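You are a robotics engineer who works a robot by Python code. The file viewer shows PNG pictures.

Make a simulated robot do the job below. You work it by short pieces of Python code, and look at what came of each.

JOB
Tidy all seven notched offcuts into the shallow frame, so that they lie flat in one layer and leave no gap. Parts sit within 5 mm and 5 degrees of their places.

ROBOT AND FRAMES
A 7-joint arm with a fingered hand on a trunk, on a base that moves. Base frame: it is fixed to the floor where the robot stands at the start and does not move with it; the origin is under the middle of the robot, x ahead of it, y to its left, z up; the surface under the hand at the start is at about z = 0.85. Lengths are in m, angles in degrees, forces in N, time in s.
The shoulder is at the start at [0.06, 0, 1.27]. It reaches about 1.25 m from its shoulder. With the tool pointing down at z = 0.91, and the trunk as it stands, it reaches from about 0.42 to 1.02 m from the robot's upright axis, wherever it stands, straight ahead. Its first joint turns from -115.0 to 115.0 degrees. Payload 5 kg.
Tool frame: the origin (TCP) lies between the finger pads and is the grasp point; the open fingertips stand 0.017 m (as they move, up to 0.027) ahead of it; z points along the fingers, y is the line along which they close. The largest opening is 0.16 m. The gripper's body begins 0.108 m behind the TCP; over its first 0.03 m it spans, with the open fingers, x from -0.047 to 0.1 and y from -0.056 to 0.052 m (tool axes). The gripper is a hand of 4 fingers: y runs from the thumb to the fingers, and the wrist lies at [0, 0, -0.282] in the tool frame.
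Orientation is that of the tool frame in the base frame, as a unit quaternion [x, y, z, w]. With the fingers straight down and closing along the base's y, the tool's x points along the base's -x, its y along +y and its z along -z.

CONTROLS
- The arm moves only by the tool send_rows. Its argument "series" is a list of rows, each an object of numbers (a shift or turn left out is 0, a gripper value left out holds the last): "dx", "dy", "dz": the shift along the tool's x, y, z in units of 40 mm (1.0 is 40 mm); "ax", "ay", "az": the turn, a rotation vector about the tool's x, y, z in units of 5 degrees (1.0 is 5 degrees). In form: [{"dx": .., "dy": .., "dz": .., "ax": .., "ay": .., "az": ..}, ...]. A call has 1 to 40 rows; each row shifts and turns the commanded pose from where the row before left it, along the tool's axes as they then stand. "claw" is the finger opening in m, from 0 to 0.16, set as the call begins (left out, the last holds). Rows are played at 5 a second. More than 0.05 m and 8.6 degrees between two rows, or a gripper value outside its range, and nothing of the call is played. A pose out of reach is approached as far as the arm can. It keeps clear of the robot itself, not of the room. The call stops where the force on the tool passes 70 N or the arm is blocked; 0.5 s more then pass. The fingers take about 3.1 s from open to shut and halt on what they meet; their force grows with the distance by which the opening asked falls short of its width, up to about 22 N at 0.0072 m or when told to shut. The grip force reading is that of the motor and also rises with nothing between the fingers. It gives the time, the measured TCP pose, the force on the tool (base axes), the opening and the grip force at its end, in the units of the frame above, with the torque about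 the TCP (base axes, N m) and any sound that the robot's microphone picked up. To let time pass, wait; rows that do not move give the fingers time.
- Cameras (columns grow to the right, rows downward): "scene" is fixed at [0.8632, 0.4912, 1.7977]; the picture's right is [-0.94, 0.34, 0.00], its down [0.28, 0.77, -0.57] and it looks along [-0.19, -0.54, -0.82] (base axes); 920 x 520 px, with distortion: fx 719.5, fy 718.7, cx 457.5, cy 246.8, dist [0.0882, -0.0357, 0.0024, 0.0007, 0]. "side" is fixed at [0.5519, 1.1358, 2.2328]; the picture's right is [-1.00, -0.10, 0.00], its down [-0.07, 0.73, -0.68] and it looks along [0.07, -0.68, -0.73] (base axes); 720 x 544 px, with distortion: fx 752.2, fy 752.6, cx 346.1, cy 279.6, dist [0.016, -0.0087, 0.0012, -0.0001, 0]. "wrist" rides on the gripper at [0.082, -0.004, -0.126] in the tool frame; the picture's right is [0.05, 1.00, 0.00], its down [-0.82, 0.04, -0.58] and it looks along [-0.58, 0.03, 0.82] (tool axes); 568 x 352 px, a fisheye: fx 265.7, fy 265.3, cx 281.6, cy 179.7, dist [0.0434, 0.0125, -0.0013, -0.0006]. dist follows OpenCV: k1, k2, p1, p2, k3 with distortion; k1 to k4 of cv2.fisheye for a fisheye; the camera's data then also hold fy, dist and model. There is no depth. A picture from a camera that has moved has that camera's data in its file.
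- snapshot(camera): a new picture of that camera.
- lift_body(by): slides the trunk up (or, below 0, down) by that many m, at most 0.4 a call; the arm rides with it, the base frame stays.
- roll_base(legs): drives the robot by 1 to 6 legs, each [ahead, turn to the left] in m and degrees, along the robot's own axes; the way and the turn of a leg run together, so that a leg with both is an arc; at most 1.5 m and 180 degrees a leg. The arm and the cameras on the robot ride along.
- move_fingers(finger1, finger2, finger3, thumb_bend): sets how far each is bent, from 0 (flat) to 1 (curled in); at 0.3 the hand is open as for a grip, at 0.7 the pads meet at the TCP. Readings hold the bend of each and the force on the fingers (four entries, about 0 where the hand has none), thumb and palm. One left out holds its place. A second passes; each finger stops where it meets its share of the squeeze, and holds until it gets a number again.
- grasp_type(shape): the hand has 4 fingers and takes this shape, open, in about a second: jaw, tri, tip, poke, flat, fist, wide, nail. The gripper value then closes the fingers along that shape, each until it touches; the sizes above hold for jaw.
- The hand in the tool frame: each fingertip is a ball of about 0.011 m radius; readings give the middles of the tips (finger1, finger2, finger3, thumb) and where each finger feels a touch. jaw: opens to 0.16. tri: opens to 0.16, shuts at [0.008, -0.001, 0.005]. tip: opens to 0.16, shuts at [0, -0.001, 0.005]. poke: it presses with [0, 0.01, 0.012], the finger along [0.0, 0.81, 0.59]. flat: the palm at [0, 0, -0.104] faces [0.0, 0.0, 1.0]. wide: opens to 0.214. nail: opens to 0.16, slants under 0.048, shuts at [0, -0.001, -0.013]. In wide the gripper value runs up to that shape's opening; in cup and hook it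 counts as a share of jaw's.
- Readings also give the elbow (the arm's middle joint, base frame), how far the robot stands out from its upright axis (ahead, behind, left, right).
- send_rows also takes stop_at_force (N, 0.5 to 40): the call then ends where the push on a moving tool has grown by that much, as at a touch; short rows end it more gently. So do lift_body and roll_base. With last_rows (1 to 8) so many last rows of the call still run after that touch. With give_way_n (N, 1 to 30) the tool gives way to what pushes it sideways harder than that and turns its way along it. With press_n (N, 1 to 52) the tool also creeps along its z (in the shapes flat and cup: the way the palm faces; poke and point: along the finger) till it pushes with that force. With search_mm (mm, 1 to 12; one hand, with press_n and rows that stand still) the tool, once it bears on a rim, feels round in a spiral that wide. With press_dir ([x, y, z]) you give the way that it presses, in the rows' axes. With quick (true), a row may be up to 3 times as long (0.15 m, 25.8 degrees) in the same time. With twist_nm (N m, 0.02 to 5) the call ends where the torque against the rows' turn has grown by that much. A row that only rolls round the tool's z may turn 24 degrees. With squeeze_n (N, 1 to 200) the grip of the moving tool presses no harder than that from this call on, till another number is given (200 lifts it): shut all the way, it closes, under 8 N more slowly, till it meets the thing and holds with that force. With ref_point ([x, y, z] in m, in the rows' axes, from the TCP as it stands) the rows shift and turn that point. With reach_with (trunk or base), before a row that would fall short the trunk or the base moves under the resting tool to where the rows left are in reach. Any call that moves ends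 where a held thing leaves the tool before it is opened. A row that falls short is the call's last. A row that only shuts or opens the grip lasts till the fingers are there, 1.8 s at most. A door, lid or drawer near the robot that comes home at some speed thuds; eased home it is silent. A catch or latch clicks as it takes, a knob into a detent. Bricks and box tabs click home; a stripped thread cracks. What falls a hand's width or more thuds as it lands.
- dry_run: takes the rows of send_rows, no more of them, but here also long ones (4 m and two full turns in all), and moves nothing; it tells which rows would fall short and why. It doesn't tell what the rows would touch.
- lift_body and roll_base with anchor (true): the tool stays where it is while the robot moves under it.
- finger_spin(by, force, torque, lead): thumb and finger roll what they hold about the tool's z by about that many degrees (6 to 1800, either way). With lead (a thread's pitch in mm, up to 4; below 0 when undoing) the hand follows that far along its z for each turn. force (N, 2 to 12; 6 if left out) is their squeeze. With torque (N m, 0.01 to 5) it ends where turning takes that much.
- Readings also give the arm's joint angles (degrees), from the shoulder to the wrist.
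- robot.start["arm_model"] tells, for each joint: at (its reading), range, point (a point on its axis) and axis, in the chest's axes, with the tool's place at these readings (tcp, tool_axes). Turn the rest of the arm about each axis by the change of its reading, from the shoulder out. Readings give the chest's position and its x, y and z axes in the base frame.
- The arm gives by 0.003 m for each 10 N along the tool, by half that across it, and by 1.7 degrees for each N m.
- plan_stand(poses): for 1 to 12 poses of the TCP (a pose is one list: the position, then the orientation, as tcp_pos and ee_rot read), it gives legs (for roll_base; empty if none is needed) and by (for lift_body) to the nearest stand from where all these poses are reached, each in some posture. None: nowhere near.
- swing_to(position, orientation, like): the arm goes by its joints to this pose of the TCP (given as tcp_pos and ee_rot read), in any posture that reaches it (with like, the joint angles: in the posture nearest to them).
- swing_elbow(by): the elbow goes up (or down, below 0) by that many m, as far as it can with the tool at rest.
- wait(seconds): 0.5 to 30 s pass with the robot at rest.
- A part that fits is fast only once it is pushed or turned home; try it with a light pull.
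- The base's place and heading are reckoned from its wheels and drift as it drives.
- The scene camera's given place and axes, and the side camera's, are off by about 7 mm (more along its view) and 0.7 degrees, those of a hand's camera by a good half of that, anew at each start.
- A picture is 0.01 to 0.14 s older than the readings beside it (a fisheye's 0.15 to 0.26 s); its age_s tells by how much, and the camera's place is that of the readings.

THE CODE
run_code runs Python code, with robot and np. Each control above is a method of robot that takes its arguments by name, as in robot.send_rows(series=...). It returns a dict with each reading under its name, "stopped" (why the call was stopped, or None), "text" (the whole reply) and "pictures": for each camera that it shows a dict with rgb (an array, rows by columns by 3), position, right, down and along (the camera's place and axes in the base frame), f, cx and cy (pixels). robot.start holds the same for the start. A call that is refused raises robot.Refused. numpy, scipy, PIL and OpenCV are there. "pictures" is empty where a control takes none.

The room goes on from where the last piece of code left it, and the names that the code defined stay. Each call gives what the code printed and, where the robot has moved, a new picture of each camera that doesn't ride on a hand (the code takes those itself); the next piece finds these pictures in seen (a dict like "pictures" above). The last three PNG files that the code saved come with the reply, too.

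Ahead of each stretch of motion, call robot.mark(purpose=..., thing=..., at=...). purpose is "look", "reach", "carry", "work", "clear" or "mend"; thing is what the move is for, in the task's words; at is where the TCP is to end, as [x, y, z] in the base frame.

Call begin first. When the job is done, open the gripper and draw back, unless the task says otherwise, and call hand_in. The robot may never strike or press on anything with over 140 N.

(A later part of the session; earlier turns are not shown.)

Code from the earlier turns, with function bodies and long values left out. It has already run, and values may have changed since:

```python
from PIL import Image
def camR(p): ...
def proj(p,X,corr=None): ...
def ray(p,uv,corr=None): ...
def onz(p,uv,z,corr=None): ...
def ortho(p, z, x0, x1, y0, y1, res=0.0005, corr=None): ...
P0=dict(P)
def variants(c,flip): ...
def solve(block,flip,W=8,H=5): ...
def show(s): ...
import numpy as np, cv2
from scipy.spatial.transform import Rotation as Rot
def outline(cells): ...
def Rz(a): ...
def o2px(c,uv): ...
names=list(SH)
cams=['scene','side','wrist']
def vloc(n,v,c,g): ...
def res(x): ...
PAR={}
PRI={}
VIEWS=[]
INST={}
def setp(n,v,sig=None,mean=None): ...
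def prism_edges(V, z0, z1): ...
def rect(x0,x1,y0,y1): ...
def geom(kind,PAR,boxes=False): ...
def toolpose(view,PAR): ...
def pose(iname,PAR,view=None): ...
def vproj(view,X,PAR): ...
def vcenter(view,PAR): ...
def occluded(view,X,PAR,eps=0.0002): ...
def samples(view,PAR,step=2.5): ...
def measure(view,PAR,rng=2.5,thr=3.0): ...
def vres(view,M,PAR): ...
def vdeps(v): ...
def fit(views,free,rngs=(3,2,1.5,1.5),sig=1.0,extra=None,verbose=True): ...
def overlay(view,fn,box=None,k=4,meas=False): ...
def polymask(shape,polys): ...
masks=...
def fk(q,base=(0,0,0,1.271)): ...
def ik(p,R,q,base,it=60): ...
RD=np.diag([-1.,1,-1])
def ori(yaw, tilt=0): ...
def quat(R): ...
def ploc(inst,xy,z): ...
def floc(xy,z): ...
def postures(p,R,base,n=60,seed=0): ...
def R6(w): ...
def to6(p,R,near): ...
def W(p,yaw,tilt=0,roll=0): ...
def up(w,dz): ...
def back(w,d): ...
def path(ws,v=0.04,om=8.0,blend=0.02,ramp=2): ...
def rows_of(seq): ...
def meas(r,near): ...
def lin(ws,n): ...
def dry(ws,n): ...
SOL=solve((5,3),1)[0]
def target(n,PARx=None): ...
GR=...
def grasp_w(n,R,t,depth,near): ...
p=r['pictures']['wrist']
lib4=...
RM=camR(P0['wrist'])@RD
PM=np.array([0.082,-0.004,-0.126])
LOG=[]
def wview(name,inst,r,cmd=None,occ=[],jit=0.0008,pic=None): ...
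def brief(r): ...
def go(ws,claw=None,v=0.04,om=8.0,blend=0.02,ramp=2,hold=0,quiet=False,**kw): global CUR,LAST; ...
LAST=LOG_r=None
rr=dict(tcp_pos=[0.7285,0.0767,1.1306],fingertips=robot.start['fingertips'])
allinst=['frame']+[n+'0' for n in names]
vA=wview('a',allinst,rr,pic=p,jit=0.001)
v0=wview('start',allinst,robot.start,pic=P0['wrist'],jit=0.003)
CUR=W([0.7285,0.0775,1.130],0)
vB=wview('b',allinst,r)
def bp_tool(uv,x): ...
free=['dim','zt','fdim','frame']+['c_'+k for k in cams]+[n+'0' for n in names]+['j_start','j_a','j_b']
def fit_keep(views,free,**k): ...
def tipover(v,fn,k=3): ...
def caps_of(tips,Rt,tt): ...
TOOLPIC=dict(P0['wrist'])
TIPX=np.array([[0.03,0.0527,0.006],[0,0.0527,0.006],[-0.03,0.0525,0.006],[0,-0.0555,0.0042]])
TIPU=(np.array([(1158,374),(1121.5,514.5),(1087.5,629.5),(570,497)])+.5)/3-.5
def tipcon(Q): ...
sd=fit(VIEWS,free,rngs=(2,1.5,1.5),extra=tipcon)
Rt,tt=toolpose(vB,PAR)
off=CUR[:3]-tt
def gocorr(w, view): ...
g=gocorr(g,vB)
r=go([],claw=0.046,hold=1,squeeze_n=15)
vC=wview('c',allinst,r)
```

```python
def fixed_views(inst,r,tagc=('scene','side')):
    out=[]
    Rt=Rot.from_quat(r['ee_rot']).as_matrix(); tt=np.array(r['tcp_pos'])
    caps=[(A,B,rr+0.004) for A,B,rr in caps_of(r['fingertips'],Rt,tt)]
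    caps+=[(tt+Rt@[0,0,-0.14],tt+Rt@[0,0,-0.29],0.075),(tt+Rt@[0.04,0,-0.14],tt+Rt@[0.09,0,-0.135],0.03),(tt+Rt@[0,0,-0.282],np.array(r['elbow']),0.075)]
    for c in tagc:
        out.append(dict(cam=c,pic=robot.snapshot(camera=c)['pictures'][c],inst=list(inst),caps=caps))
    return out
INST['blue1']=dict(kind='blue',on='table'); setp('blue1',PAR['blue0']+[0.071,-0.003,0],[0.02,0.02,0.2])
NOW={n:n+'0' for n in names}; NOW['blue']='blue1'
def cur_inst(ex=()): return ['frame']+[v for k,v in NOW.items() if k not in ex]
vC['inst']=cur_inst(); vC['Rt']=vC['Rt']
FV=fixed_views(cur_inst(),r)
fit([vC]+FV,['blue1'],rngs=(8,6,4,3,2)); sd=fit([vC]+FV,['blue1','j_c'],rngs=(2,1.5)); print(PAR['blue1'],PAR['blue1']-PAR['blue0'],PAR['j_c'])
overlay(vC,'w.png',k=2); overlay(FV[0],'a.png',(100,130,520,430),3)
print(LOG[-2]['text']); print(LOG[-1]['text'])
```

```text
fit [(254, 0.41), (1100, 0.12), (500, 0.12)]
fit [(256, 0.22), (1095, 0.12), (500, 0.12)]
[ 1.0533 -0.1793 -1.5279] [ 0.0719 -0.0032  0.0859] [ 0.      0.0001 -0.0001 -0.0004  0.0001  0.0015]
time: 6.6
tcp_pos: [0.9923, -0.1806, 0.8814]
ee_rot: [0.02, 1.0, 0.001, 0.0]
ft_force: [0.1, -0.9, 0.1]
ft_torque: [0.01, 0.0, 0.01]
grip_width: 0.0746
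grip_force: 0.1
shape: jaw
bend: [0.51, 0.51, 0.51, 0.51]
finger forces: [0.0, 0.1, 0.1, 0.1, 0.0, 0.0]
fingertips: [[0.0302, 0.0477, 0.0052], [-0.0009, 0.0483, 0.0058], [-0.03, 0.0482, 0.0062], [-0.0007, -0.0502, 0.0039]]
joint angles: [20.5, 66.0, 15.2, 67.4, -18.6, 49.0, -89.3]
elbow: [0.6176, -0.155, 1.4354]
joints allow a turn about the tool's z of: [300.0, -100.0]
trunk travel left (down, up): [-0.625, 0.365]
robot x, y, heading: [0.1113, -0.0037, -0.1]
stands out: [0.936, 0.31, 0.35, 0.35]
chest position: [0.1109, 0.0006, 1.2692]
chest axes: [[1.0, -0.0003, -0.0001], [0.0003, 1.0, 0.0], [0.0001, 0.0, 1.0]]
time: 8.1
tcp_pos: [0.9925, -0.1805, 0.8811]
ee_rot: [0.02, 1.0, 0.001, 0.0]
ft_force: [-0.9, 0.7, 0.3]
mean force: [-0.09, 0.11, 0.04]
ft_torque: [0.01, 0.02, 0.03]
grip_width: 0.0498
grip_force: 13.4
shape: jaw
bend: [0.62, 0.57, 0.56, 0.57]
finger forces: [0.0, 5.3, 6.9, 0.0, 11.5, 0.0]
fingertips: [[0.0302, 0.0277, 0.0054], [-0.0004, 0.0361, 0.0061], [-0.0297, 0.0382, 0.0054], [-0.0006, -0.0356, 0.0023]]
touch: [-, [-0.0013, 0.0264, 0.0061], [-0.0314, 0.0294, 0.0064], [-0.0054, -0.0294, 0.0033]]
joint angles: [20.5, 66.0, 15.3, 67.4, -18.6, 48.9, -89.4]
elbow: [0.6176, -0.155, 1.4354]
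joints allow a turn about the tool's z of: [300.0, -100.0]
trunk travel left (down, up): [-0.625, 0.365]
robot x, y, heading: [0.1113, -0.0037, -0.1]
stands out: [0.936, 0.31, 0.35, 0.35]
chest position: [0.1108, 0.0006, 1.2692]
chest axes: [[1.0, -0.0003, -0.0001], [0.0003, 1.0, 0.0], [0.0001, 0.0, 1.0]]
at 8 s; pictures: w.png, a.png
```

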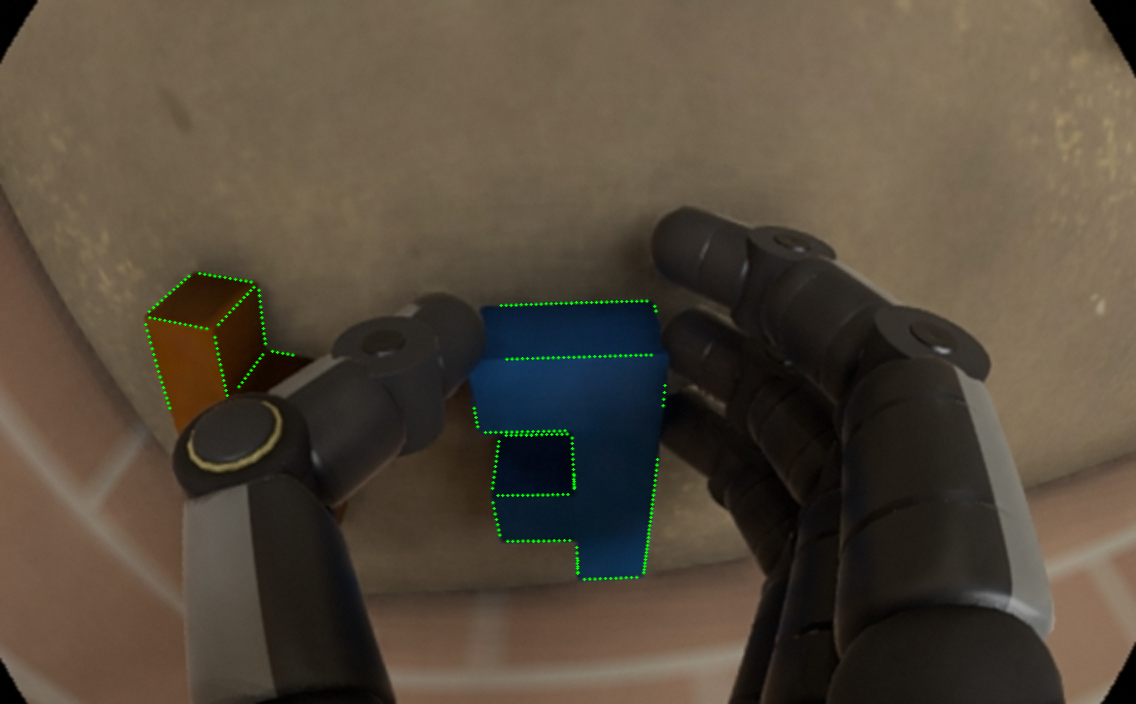

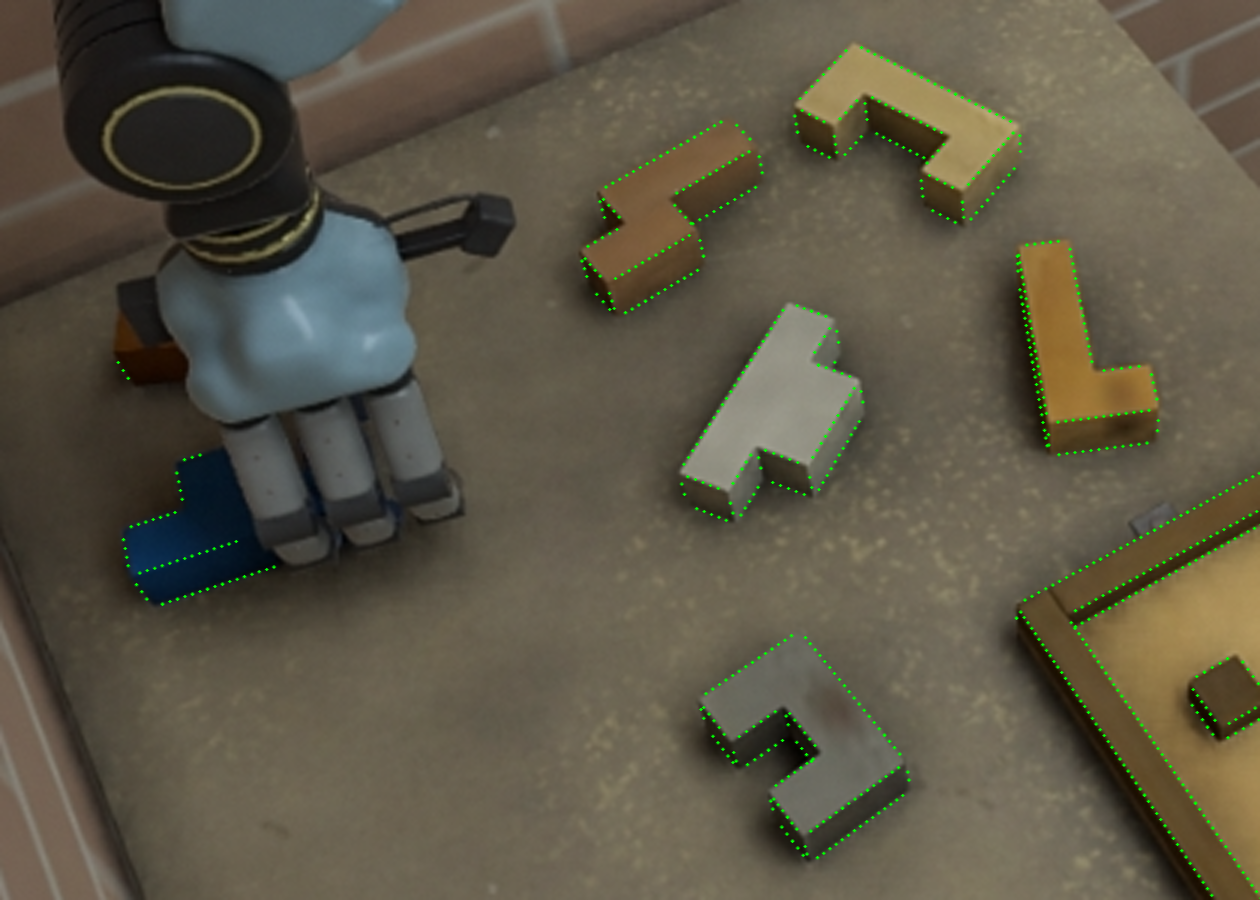

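```python
g=grasp_w('blue',*pose('blue1',PAR),0.002,0); g[:3]+=np.array([0.0012,-0.0003,0.0005]); print(g, (Rz(np.radians(-11.85))@g[:3]))
print(robot.dry_run(series=rows_of(path([CUR,g,up(g,0.08)])))['text'])
robot.mark(purpose='mend',thing='blue offcut',at=list(map(float,g[:3])))
r=go([],claw=0.078,hold=1,quiet=True)
r=go([g],v=0.025)
vD=wview('d',cur_inst(),r,CUR); print(vD['ests'])
INST['blue2']=dict(kind='blue',on='table'); setp('blue2',PAR['blue1'],[0.02,0.02,0.2]); NOW['blue']='blue2'; vD['inst']=cur_inst()
fit([vD],['blue2','j_d'],rngs=(5,3,2,1.5)); print(PAR['blue2'],PAR['j_d'])
print(grasp_w('blue',*pose('blue2',PAR),0.002,0), to6(toolpose(vD,PAR)[1],toolpose(vD,PAR)[0],0))
overlay(vD,'w.png',k=2)
```

```text
[ 1.0647 -0.1792  0.8799  2.4554  0.      0.    ] [ 1.0052 -0.394   0.8799]
every row is in reach
fingertips at the last pose, as now bent (base frame): [[1.033, -0.154, 0.956], [1.062, -0.145, 0.955], [1.092, -0.142, 0.955], [1.065, -0.217, 0.958]]
t 11.0 stop None tcp [ 1.0612 -0.1824  0.88    2.6353  0.1172 -0.1119] F [-0.3, 0.9, -0.5] T [0.02, 0.01, 0.0] w 0.0767 gf 0.1 ff [0.0, 0.0, 0.1, 0.1, 0.0, 0.1]
   tips [[0.03, 0.0475, 0.0065], [-0.0006, 0.0486, 0.0058], [-0.0298, 0.0499, 0.0054], [-0.0001, -0.0517, 0.0037]] q [18.0, 75.1, 17.0, 47.1, -19.0, 59.8, -96.3]
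    joints allow a turn about the tool's z of: [290.0, -80.0]
   cmd [ 1.0647 -0.1792  0.8799  2.4554  0.      0.    ]
[array([ 1.0622, -0.1797,  0.8801]), array([ 1.0612, -0.1824,  0.88  ]), array([ 1.0647, -0.1792,  0.8799])]
fit [(587, 0.14)]
[ 1.0534 -0.1792 -1.5229] [ 0.      0.0001 -0.      0.0014 -0.0002  0.0015]
[ 1.0636 -0.1787  0.8794  2.7466  0.      0.    ] [ 1.0614 -0.1806  0.8785  2.5887  0.0404 -0.051 ]
at 11 s; pictures: scene, side, w.png
```

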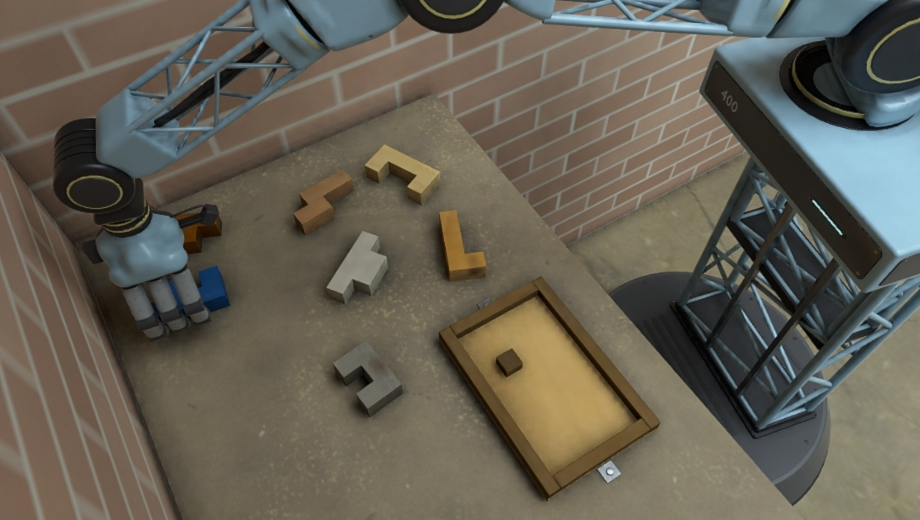

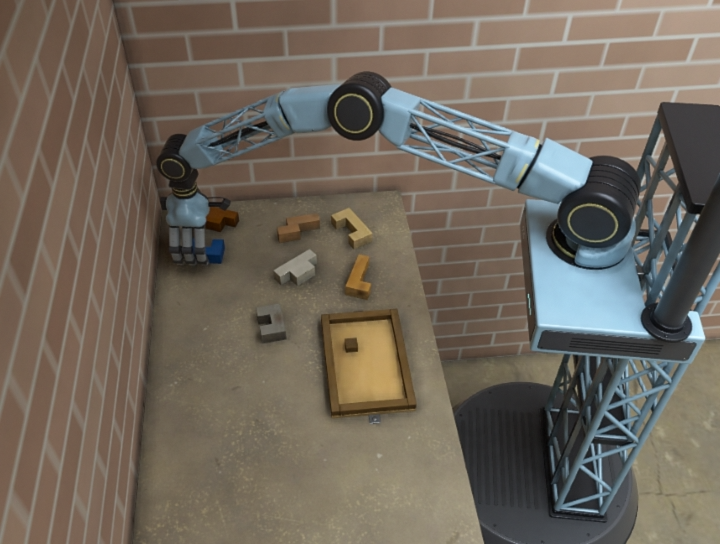

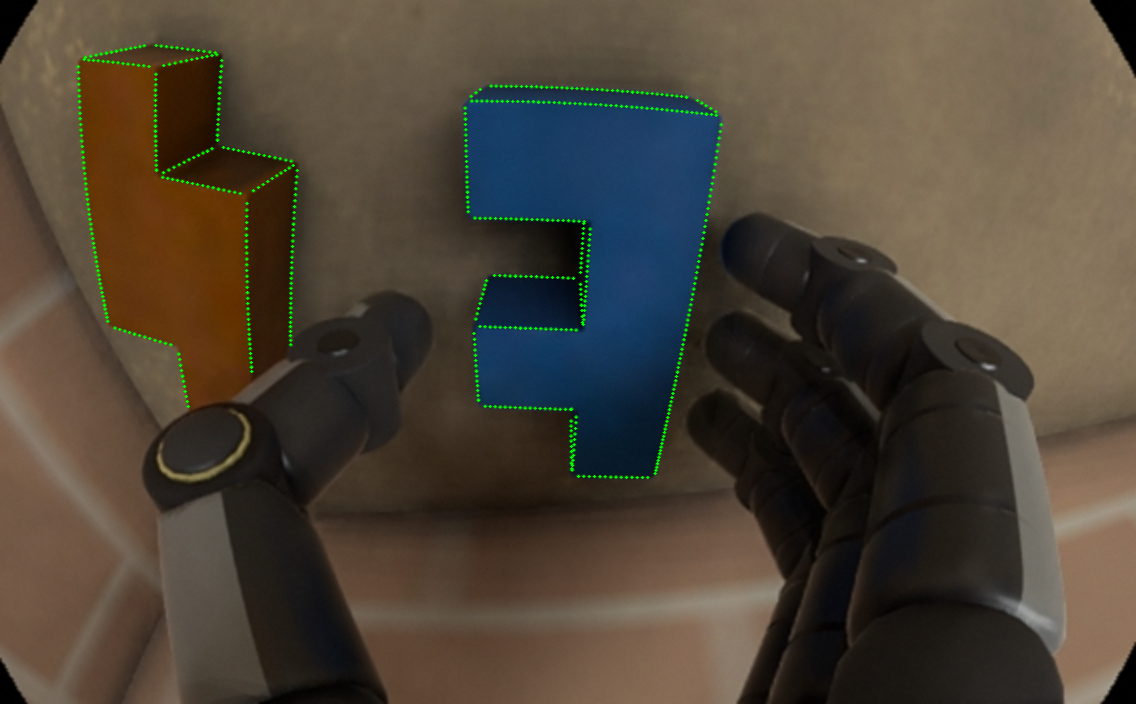

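```python
VIEWS.append(vD)
def inhand(name,kind,src,view):
    R,t=pose(src,PAR); Rt,tt=toolpose(view,PAR)
    INST[name]=dict(kind=kind,on='hand',R0=Rt.T@R); setp(name,np.r_[0,0,0,Rt.T@(t-tt)],[0.1]*3+[0.01]*3)
def tool_for(name,R,t,near):
    p=PAR[name]; Rh=Rot.from_rotvec(p[:3]).as_matrix()@INST[name]['R0']
    Rt=R@Rh.T; return to6(t-Rt@p[3:],Rt,near)
robot.mark(purpose='reach',thing='blue offcut',at=list(map(float,CUR[:3])))
r=go([],claw=0.046,hold=1,squeeze_n=15)
inhand('blueH','blue','blue2',vD); del NOW['blue']
vE=wview('e',cur_inst()+['blueH'],r)
fit([vE],['blueH','j_e'],rngs=(6,4,3,2,1.5)); print(np.degrees(PAR['blueH'][:3]),PAR['blueH'][3:])
overlay(vE,'a.png',k=2)
ff=r['finger forces']
if min(ff[:3])>1 and abs(r['grip_width']-0.055)<0.004:
    b=tool_for('blueH',*target('blue'),100); print(b)
    h=up(b,0.024)
    robot.mark(purpose='carry',thing='blue offcut',at=list(map(float,b[:3])))
    lift=up(CUR,0.075); lift[0]-=0.012
    mid=lift.copy(); mid[0]-=0.06; mid[2]+=0.015; mid[3]+=5
    r=go([lift,mid,up(b,0.08),h],blend=0.025)
    vF=wview('f',cur_inst()+['blueH'],r); overlay(vF,'w.png',k=2)
```

```text
t 12.3 stop None tcp [ 1.0611 -0.1822  0.88    2.4061  0.1145  0.0024] F [-0.1, 0.5, 0.2] T [0.04, 0.0, 0.02] w 0.0529 gf 15.1 ff [4.3, 4.2, 4.7, 0.0, 13.0, 0.0]
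   tips [[0.0297, 0.0374, 0.0055], [-0.0002, 0.0366, 0.0053], [-0.0308, 0.037, 0.0061], [0.0004, -0.0381, 0.0041]] q [18.0, 75.0, 16.9, 47.4, -19.0, 59.5, -96.2]
    mean force: [-0.05, 0.0, 0.06]
    touch: [[0.0301, 0.0286, 0.0063], [-0.0002, 0.0293, 0.0059], [-0.0306, 0.0292, 0.007], [0.0011, -0.0284, 0.0037]]
    joints allow a turn about the tool's z of: [290.0, -80.0]
   cmd [ 1.0647 -0.1792  0.8799  2.4554  0.      0.    ]
fit [(527, 0.14)]
[ 0.9215  0.1202 -0.0919] [ 0.0091 -0.0001  0.012 ]
[  0.545    0.1797   0.8879 101.553    0.1598  -0.9727]
t 17.3 stop None tcp [  0.5447   0.18     0.911  101.7005   0.4548  -1.2574] F [-0.1, 0.2, -1.1] T [0.03, -0.02, -0.01] w 0.0526 gf 15.4 ff [4.3, 4.2, 4.6, 0.0, 13.1, 0.0]
   tips [[0.0297, 0.0374, 0.0055], [-0.0002, 0.0366, 0.0053], [-0.0299, 0.0368, 0.007], [0.0004, -0.0381, 0.0041]] q [-6.6, 38.2, 20.7, 137.9, -60.4, 13.9, -108.6]
    touch: [[0.0302, 0.028, 0.0061], [-0.0004, 0.028, 0.0068], [-0.0296, 0.0293, 0.0055], [0.0001, -0.0276, 0.0042]]
    joints allow a turn about the tool's z of: [360.0, -80.0]
   cmd [  0.545    0.1797   0.9119 101.553    0.1598  -0.9727]
at 17 s; pictures: scene, side, a.png, w.png
```

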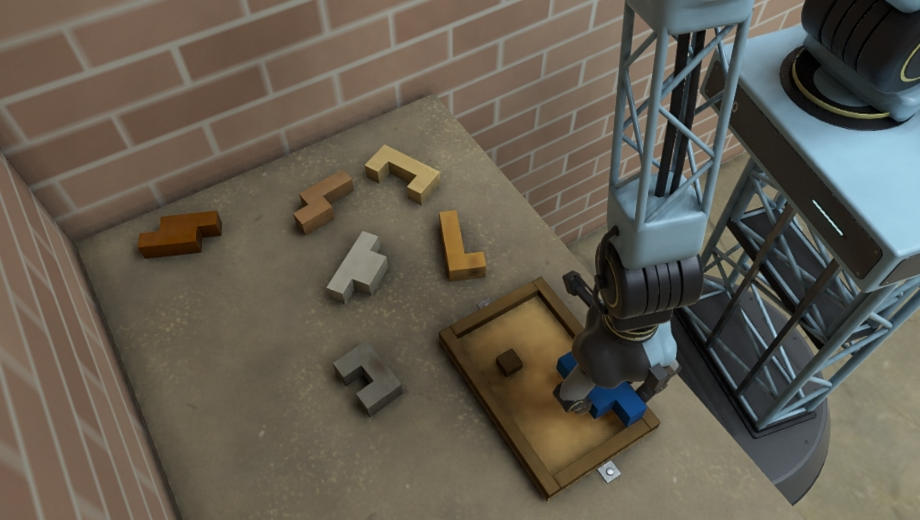

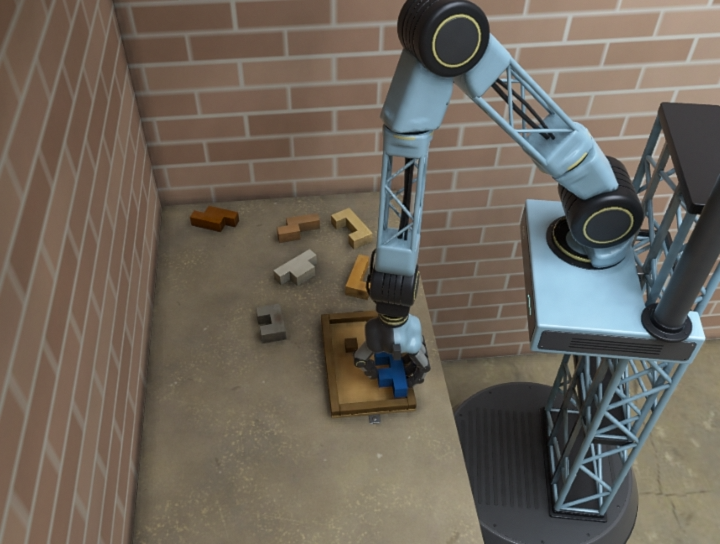

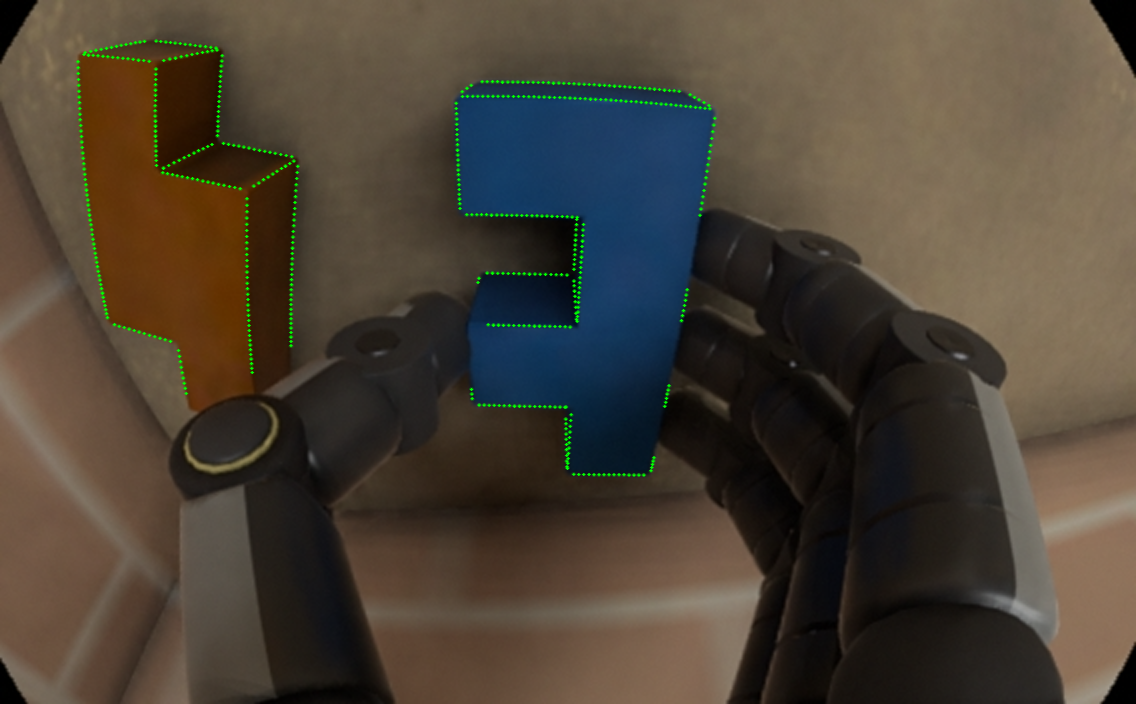

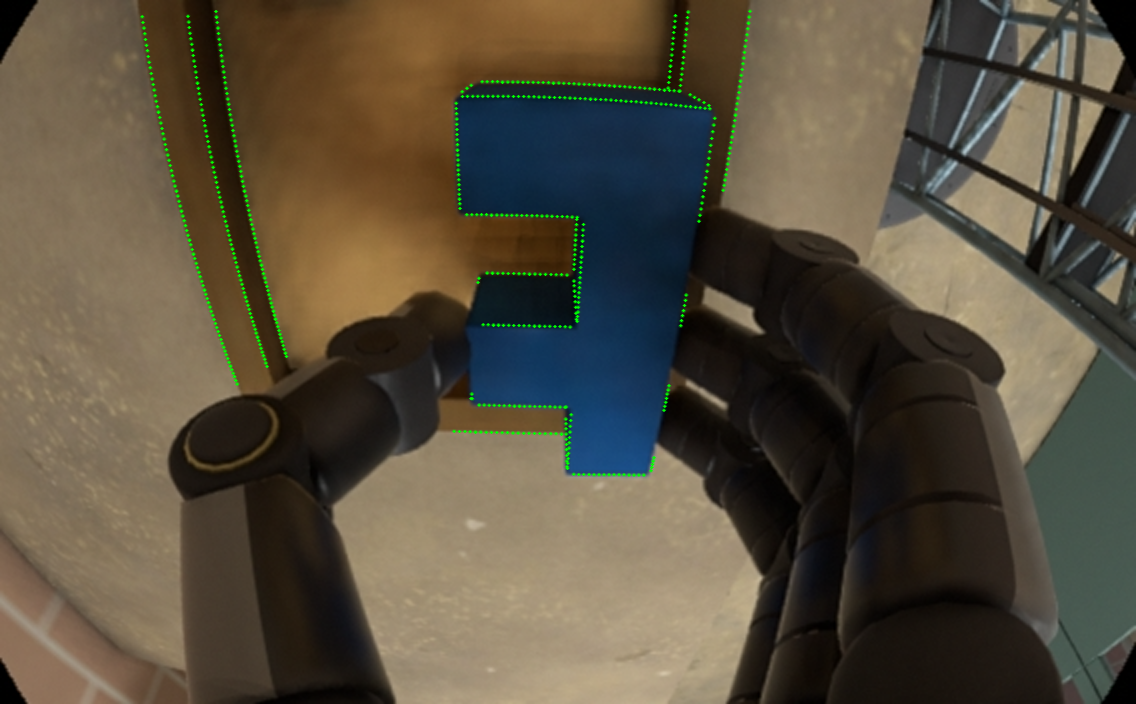

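```python
def link(FV,v):
    for f in FV: f['Rt'],f['tt'],f['jit']=v['Rt'],v['tt'],v['jit']
    return FV
def fixed_at(v,inst=None): return link(fixed_views(inst or v['inst'],v['r']),v)
FV=fixed_at(vF)
PRI['j_f'][1][3:]=0.0012
fit([vF]+FV,['j_f','blueH'],rngs=(4,3,2))
VIEWS+=[vF]+FV
def allfree(views):
    s=set()
    for v in views: s|=vdeps(v)
    return sorted(s)
import time; t0=time.time()
sd=fit(VIEWS,allfree(VIEWS),rngs=(2,1.5),extra=tipcon); print(time.time()-t0)
for f in ['dim','zt','fdim','frame','c_wrist','c_scene','c_side','blueH','j_a','j_b','j_d','j_f']: print(f,PAR[f],sd[f])
def relerr(n,inst,view=None):
    R,t=pose(inst,PAR,view); Rg,tg=target(n); Rf,_=pose('frame',PAR)
    d=Rf.T@(t-tg)*1000; a=np.degrees(Rf.T@Rot.from_matrix(R@Rg.T).as_rotvec())
    print(n,'offset mm (frame x,y,z)',d.round(2),'turn deg',a.round(2)); return d,a
relerr('blue','blueH',vF)
overlay(vF,'w.png',k=3); overlay(FV[0],'a.png',(430,270,690,510),5); overlay(FV[1],'b.png',(300,290,450,430),7)
```

```text
fit [(574, 0.22), (1004, 0.13), (418, 0.12)]
fit [(1170, 0.11), (485, 0.1), (721, 0.14), (574, 0.13), (280, 0.13), (584, 0.13), (576, 0.17), (1003, 0.11), (417, 0.12)]
13.882630586624146
dim [0.0291 0.0007 0.031 ] [0.0001 0.     0.0001]
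zt [0.8511] [0.0013]
fdim [0.0004 0.0003 0.0177 0.01   0.0161 0.0279 0.0158] [0.0002 0.0001 0.0001 0.0005 0.0002 0.0004 0.0007]
frame [ 0.6019  0.1224 -1.3631] [0.0008 0.0008 0.0018]
c_wrist [ 0.0021  0.006  -0.002  -0.0015 -0.002   0.003 ] [0.0011 0.0013 0.0016 0.0005 0.0006 0.0011]
c_scene [-0.0021  0.0031  0.0002  0.0032 -0.0043  0.0032] [0.0015 0.0016 0.0015 0.0018 0.0018 0.0017]
c_side [ 0.0088 -0.0015  0.0048  0.001   0.0016 -0.002 ] [0.0017 0.0017 0.0018 0.0031 0.0032 0.0033]
blueH [ 0.0146  0.004  -0.0009  0.0088 -0.0005  0.0122] [0.0059 0.003  0.0026 0.0007 0.0006 0.0012]
j_a [ 0.0001  0.     -0.      0.0001 -0.0004 -0.0009] [0.0005 0.0005 0.0005 0.0007 0.0006 0.0006]
j_b [-0.      0.     -0.0001 -0.0005  0.0005 -0.0001] [0.0005 0.0005 0.0005 0.0005 0.0005 0.0005]
j_d [ 0.      0.0001  0.      0.0007 -0.0001  0.0008] [0.0005 0.0005 0.0005 0.0006 0.0006 0.0005]
j_f [-0.0001 -0.0002  0.0003 -0.     -0.0001 -0.0002] [0.0005 0.0005 0.0005 0.0009 0.001  0.0006]
blue offset mm (frame x,y,z) [-1.99 -0.81 22.56] turn deg [-0.44  0.03 -0.19]
at 17 s; pictures: w.png, a.png, b.png
```

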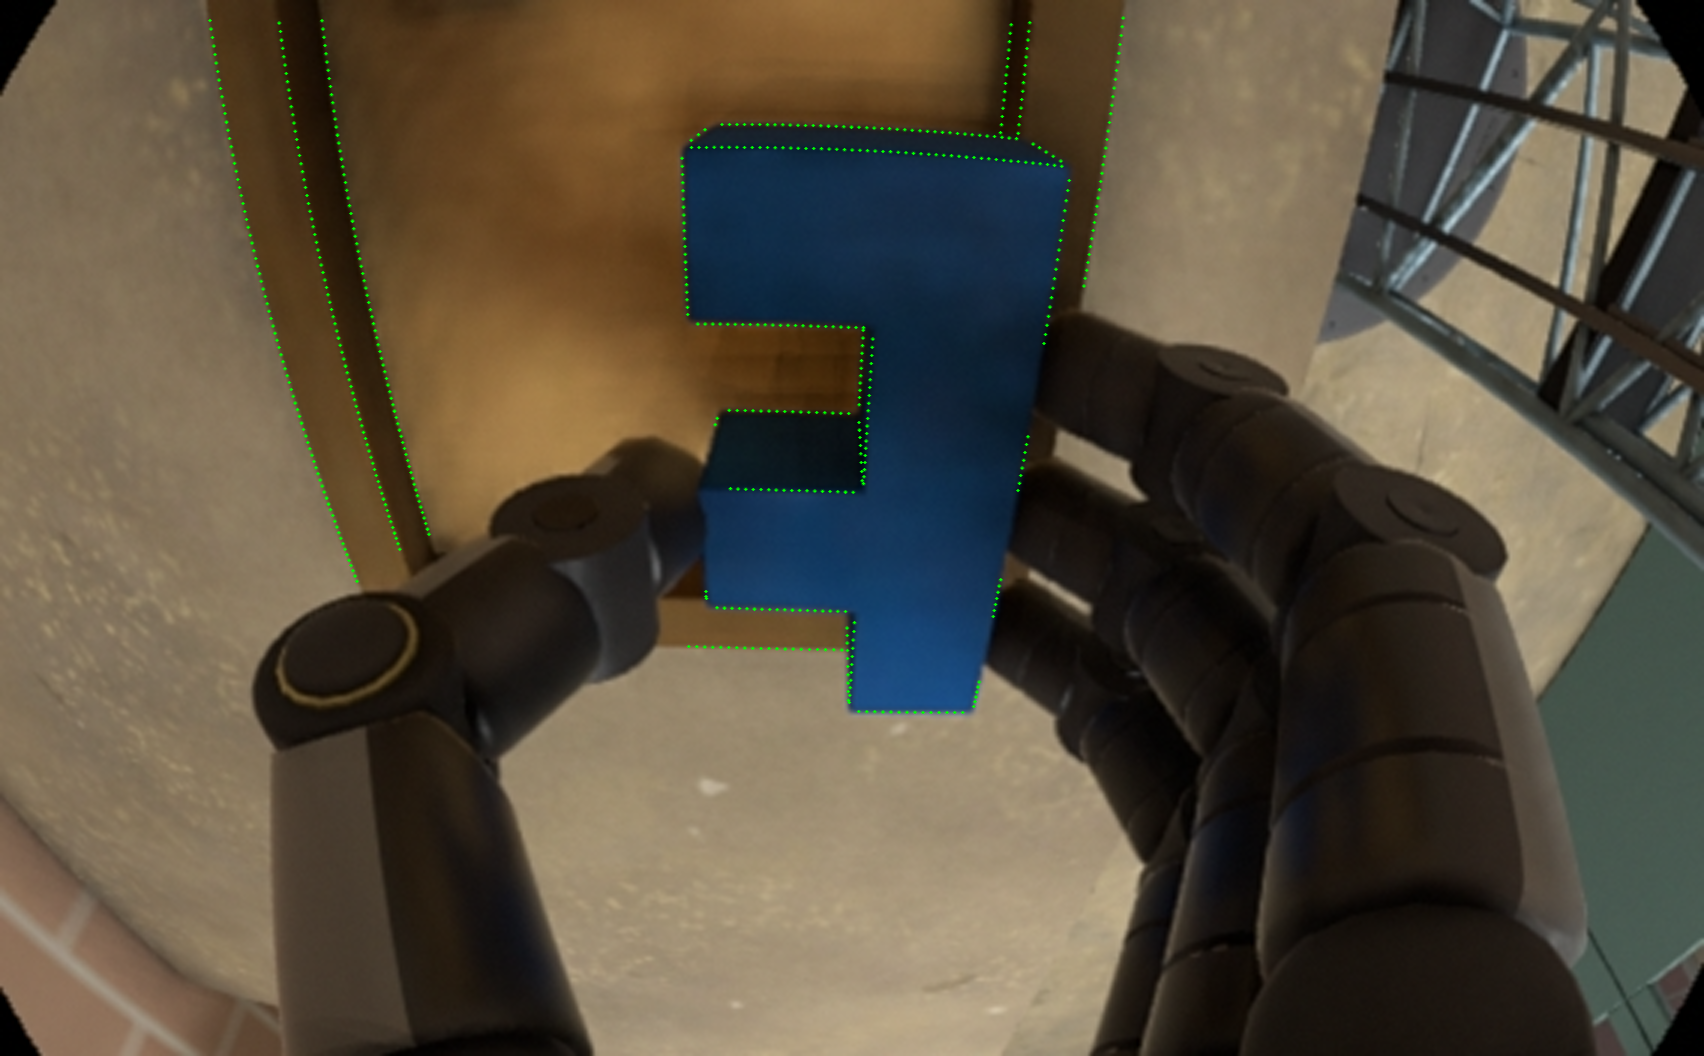

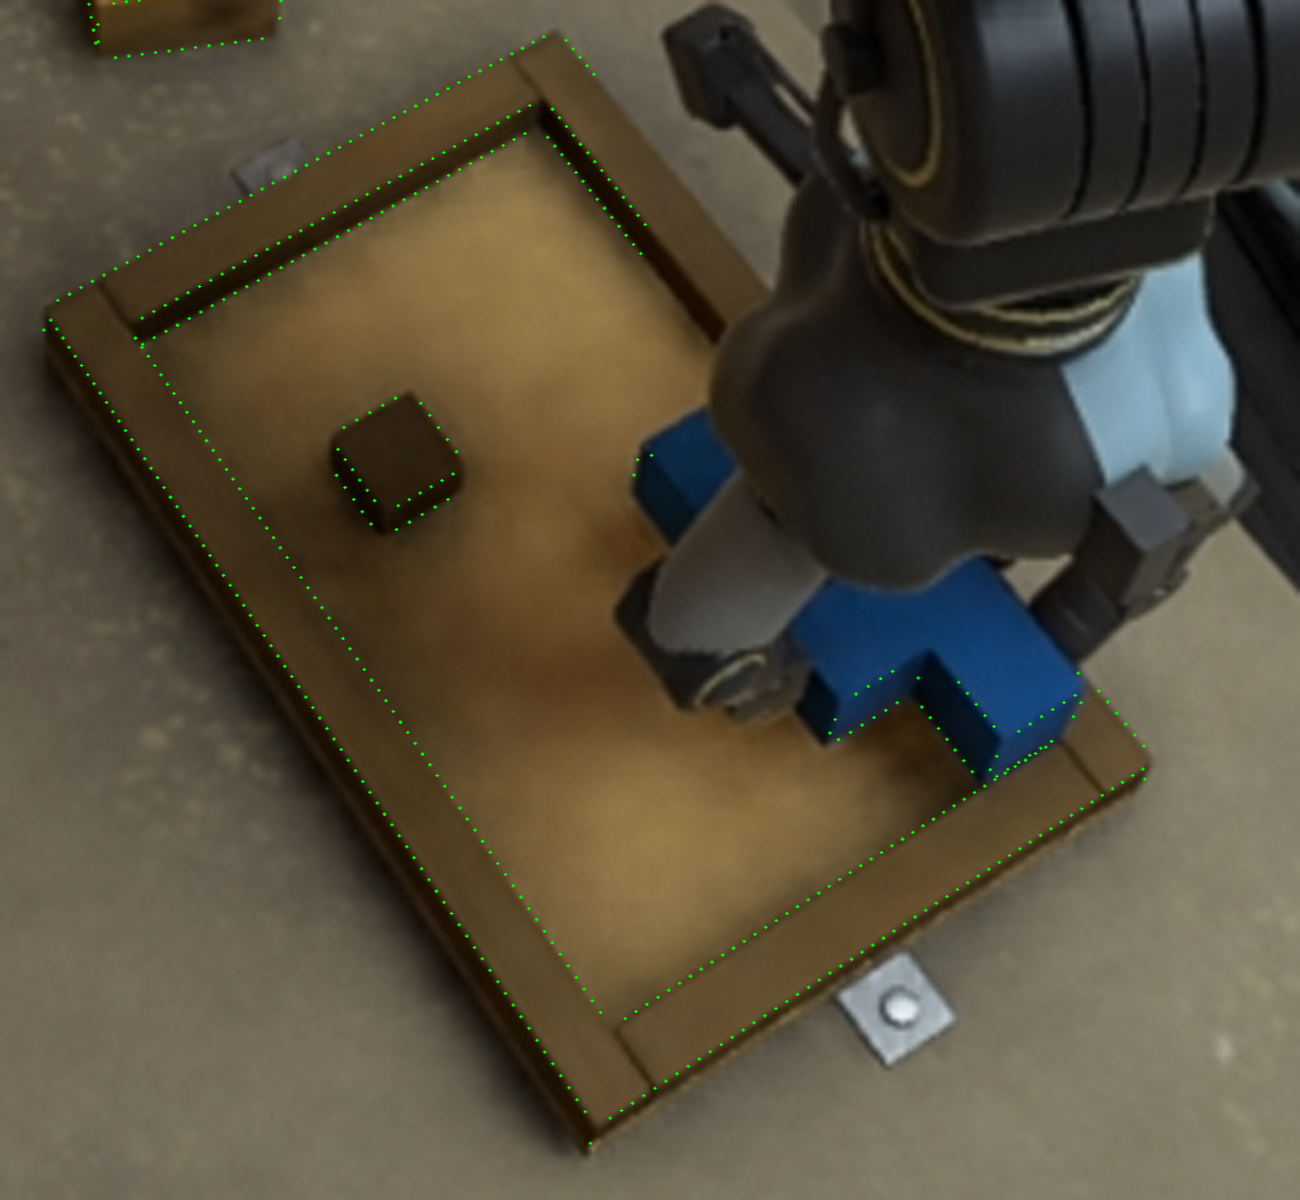

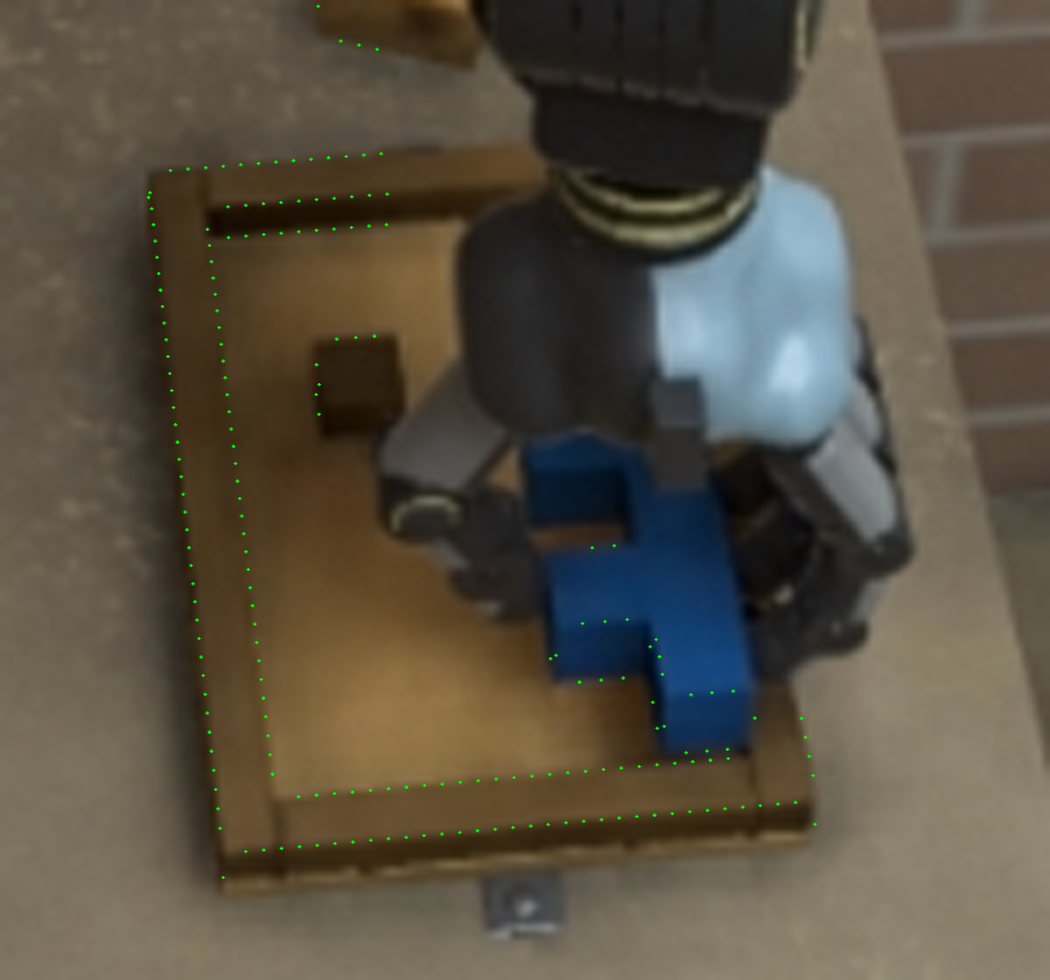

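```python
def aim(n,inst,view,dz,bias=(0,0,0)):
    # commanded pose that brings the held piece to dz over its place (bias: mm, mm, deg in frame axes)
    Rg,tg=target(n); Rf,_=pose('frame',PAR)
    Rg=Rz(np.radians(bias[2]))@Rg; tg=tg+Rf@np.array([bias[0]/1000,bias[1]/1000,dz])
    want=tool_for(inst,Rg,tg,CUR[3]); Rt,tt=toolpose(view,PAR); now=to6(tt,Rt,CUR[3])
    return CUR+(want-now)
def look(name,held=None,rngs=(3,2,1.5),fixed=True,extra_free=()):
    inst=cur_inst()+([held] if held else [])
    v=wview(name,inst,LAST,jit=0.0015); FV=fixed_at(v) if fixed else []
    sd=fit([v]+FV,[v['jit']]+([held] if held else [])+list(extra_free),rngs=rngs)
    return v,FV
w=aim('blue','blueH',vF,0.0185); print(w-CUR)
robot.mark(purpose='carry',thing='blue offcut',at=list(map(float,up(w,-0.013)[:3])))
r=go([w],v=0.004,ramp=0,quiet=True)
vG,FV=look('g','blueH'); d,a=relerr('blue','blueH',vG); print(PAR['j_g'])
if max(abs(d[0]),abs(d[1]))<0.6:
    w=aim('blue','blueH',vG,0.0058)
    r=go([w],v=0.004,ramp=0,stop_at_force=3)
    vH,FV=look('h','blueH'); d,a=relerr('blue','blueH',vH); overlay(vH,'w.png',k=2)
```

```text
[ 0.0011 -0.0018 -0.0041  0.189  -0.0285  0.4384]
fit [(560, 0.14), (1008, 0.11), (413, 0.12)]
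blue offset mm (frame x,y,z) [ 0.32  0.12 19.19] turn deg [ 0.11 -0.18  0.02]
[-0.0001  0.     -0.0002  0.0003  0.0004  0.0008]
t 19.8 stop stopped in row 4: the force on the tool changed by as much as was asked; the commanded pose now lies on the row's line, as far along as the tool got tcp [  0.5461   0.1787   0.8963 101.6075   0.0983  -0.9673] F [-0.7, -0.2, 0.4] T [0.03, 0.04, -0.01] w 0.0526 gf 15.4 ff [4.3, 4.3, 6.1, 0.0, 13.5, 0.1]
   tips [[0.0297, 0.0374, 0.0055], [-0.0002, 0.0366, 0.0053], [-0.0299, 0.0368, 0.007], [0.0004, -0.0381, 0.0041]] q [-11.3, 39.7, 15.2, 137.7, -64.2, 10.4, -104.5]
    touch: [[0.0297, 0.0283, 0.0061], [0.0, 0.0283, 0.0062], [-0.0304, 0.0301, 0.0091], [-0.0002, -0.0281, 0.004]]
    joints allow a turn about the tool's z of: [360.0, -80.0]
    stopped in row 4: the force on the tool changed by as much as was asked; the commanded pose now lies on the row's line, as far along as the tool got
   cmd [  0.5461   0.1787   0.8963 101.6075   0.0983  -0.9673]
fit [(599, 0.16), (1015, 0.11), (418, 0.11)]
blue offset mm (frame x,y,z) [ 0.5  -0.65  5.55] turn deg [ 0.08 -0.16  0.07]
at 20 s; pictures: scene, side, w.png
```

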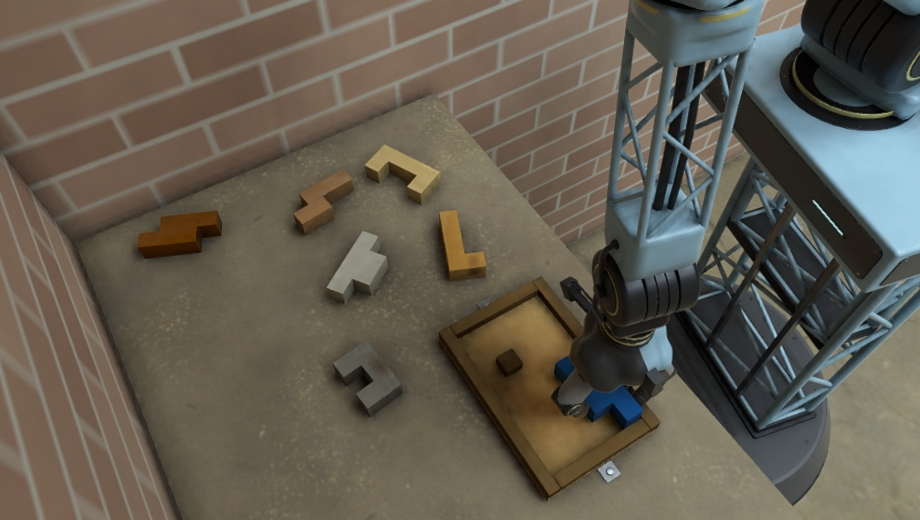

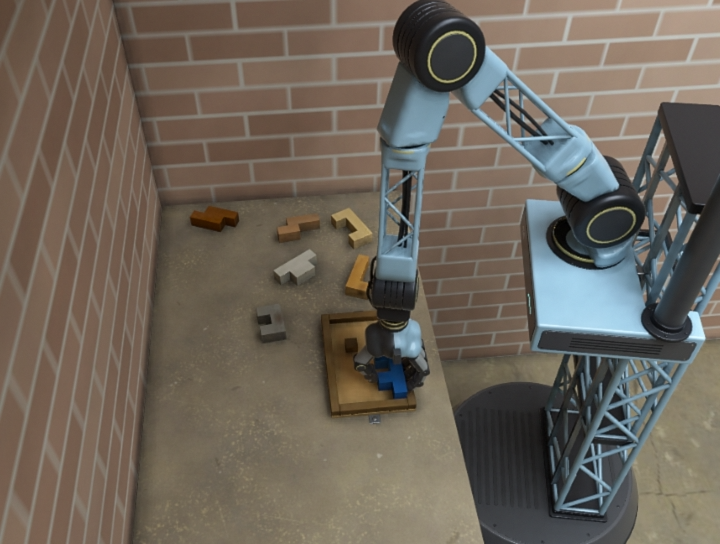

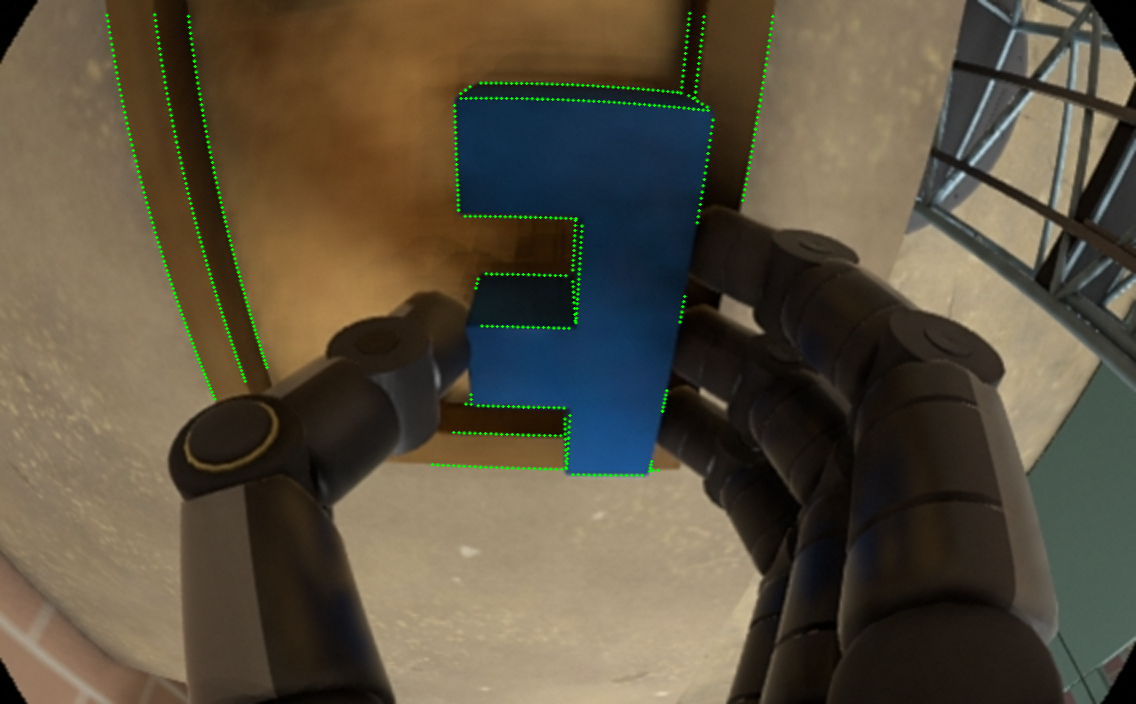

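```python
def inframe(name,n,R,t):
    f=SOL[n][0][0]; R0=np.diag([-1.,1,-1]) if f else np.eye(3)
    M=R@R0.T; INST[name]=dict(kind=n,on='frame',R0=R0); setp(name,[t[0],t[1],np.arctan2(M[1,0],M[0,0])],[0.01,0.01,0.1]); NOW[n]=name
robot.mark(purpose='clear',thing='blue offcut',at=list(map(float,up(CUR,0.07)[:3])))
r=go([],claw=0.068,hold=1)
inframe('blueF','blue',*pose('blueH',PAR,vH))
vI,FV=look('i',extra_free=['blueF'],rngs=(4,3,2,1.5)); d,a=relerr('blue','blueF'); overlay(vI,'a.png',k=2)
VIEWS+=[vI]+FV[:1]
if max(abs(d[0]),abs(d[1]))<1.2:
    w=up(CUR,0.09); w[0]+=0.04; w[1]-=0.02; w[3]-=3
    r=go([up(CUR,0.045),w],quiet=True)
    r=robot.grasp_type(shape='tip'); LAST=r; brief(r); print(r['bend'])
    vJ,FV=look('j',extra_free=['blueF']); d,a=relerr('blue','blueF'); overlay(vJ,'w.png',k=2); VIEWS+=[vJ]+FV
```

```text
t 21.4 stop None tcp [  0.5459   0.1789   0.8963 101.6094   0.4044  -0.7733] F [-0.9, -0.5, 1.2] T [-0.01, 0.07, -0.02] w 0.0693 gf 0.0 ff [0.4, 0.3, 0.3, 0.1, 0.1, 0.0]
   tips [[0.0299, 0.0457, 0.0058], [0.0006, 0.0449, 0.0061], [-0.0297, 0.0457, 0.0069], [0.001, -0.0472, 0.0056]] q [-11.5, 39.6, 14.7, 137.9, -64.7, 9.6, -104.2]
    mean force: [0.27, -0.26, 0.9]
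    touch: [[0.0371, 0.0458, 0.0178], -, [-0.0234, 0.0461, 0.0193], -]
    joints allow a turn about the tool's z of: [360.0, -80.0]
   cmd [  0.5461   0.1787   0.8963 101.6075   0.0983  -0.9673]
fit [(655, 0.19), (1017, 0.11), (425, 0.11)]
blue offset mm (frame x,y,z) [-0.86  0.09  0.  ] turn deg [ 0.    0.   -0.24]
t 23.9 stop None tcp [ 0.5852  0.1588  0.9837 98.6011  0.384  -0.7838] F [-0.4, -0.2, 0.1] T [-0.01, 0.03, -0.03] w 0.1597 gf 0.1 ff [0.0, 0.1, 0.1, 0.0, 0.0, 0.0]
   tips [[0.0302, 0.1186, -0.0102], [0.0009, 0.0885, 0.0064], [-0.0302, 0.1205, -0.0113], [-0.0001, -0.0881, 0.006]] q [9.6, 32.1, 34.3, 135.4, -44.6, 24.4, -126.0]
[0.07, 0.31, 0.05, 0.31]
fit [(686, 0.19), (1038, 0.11), (388, 0.11)]
blue offset mm (frame x,y,z) [-1.02  0.1   0.  ] turn deg [ 0.    0.   -0.14]
at 24 s; pictures: scene, side, a.png, w.png
```

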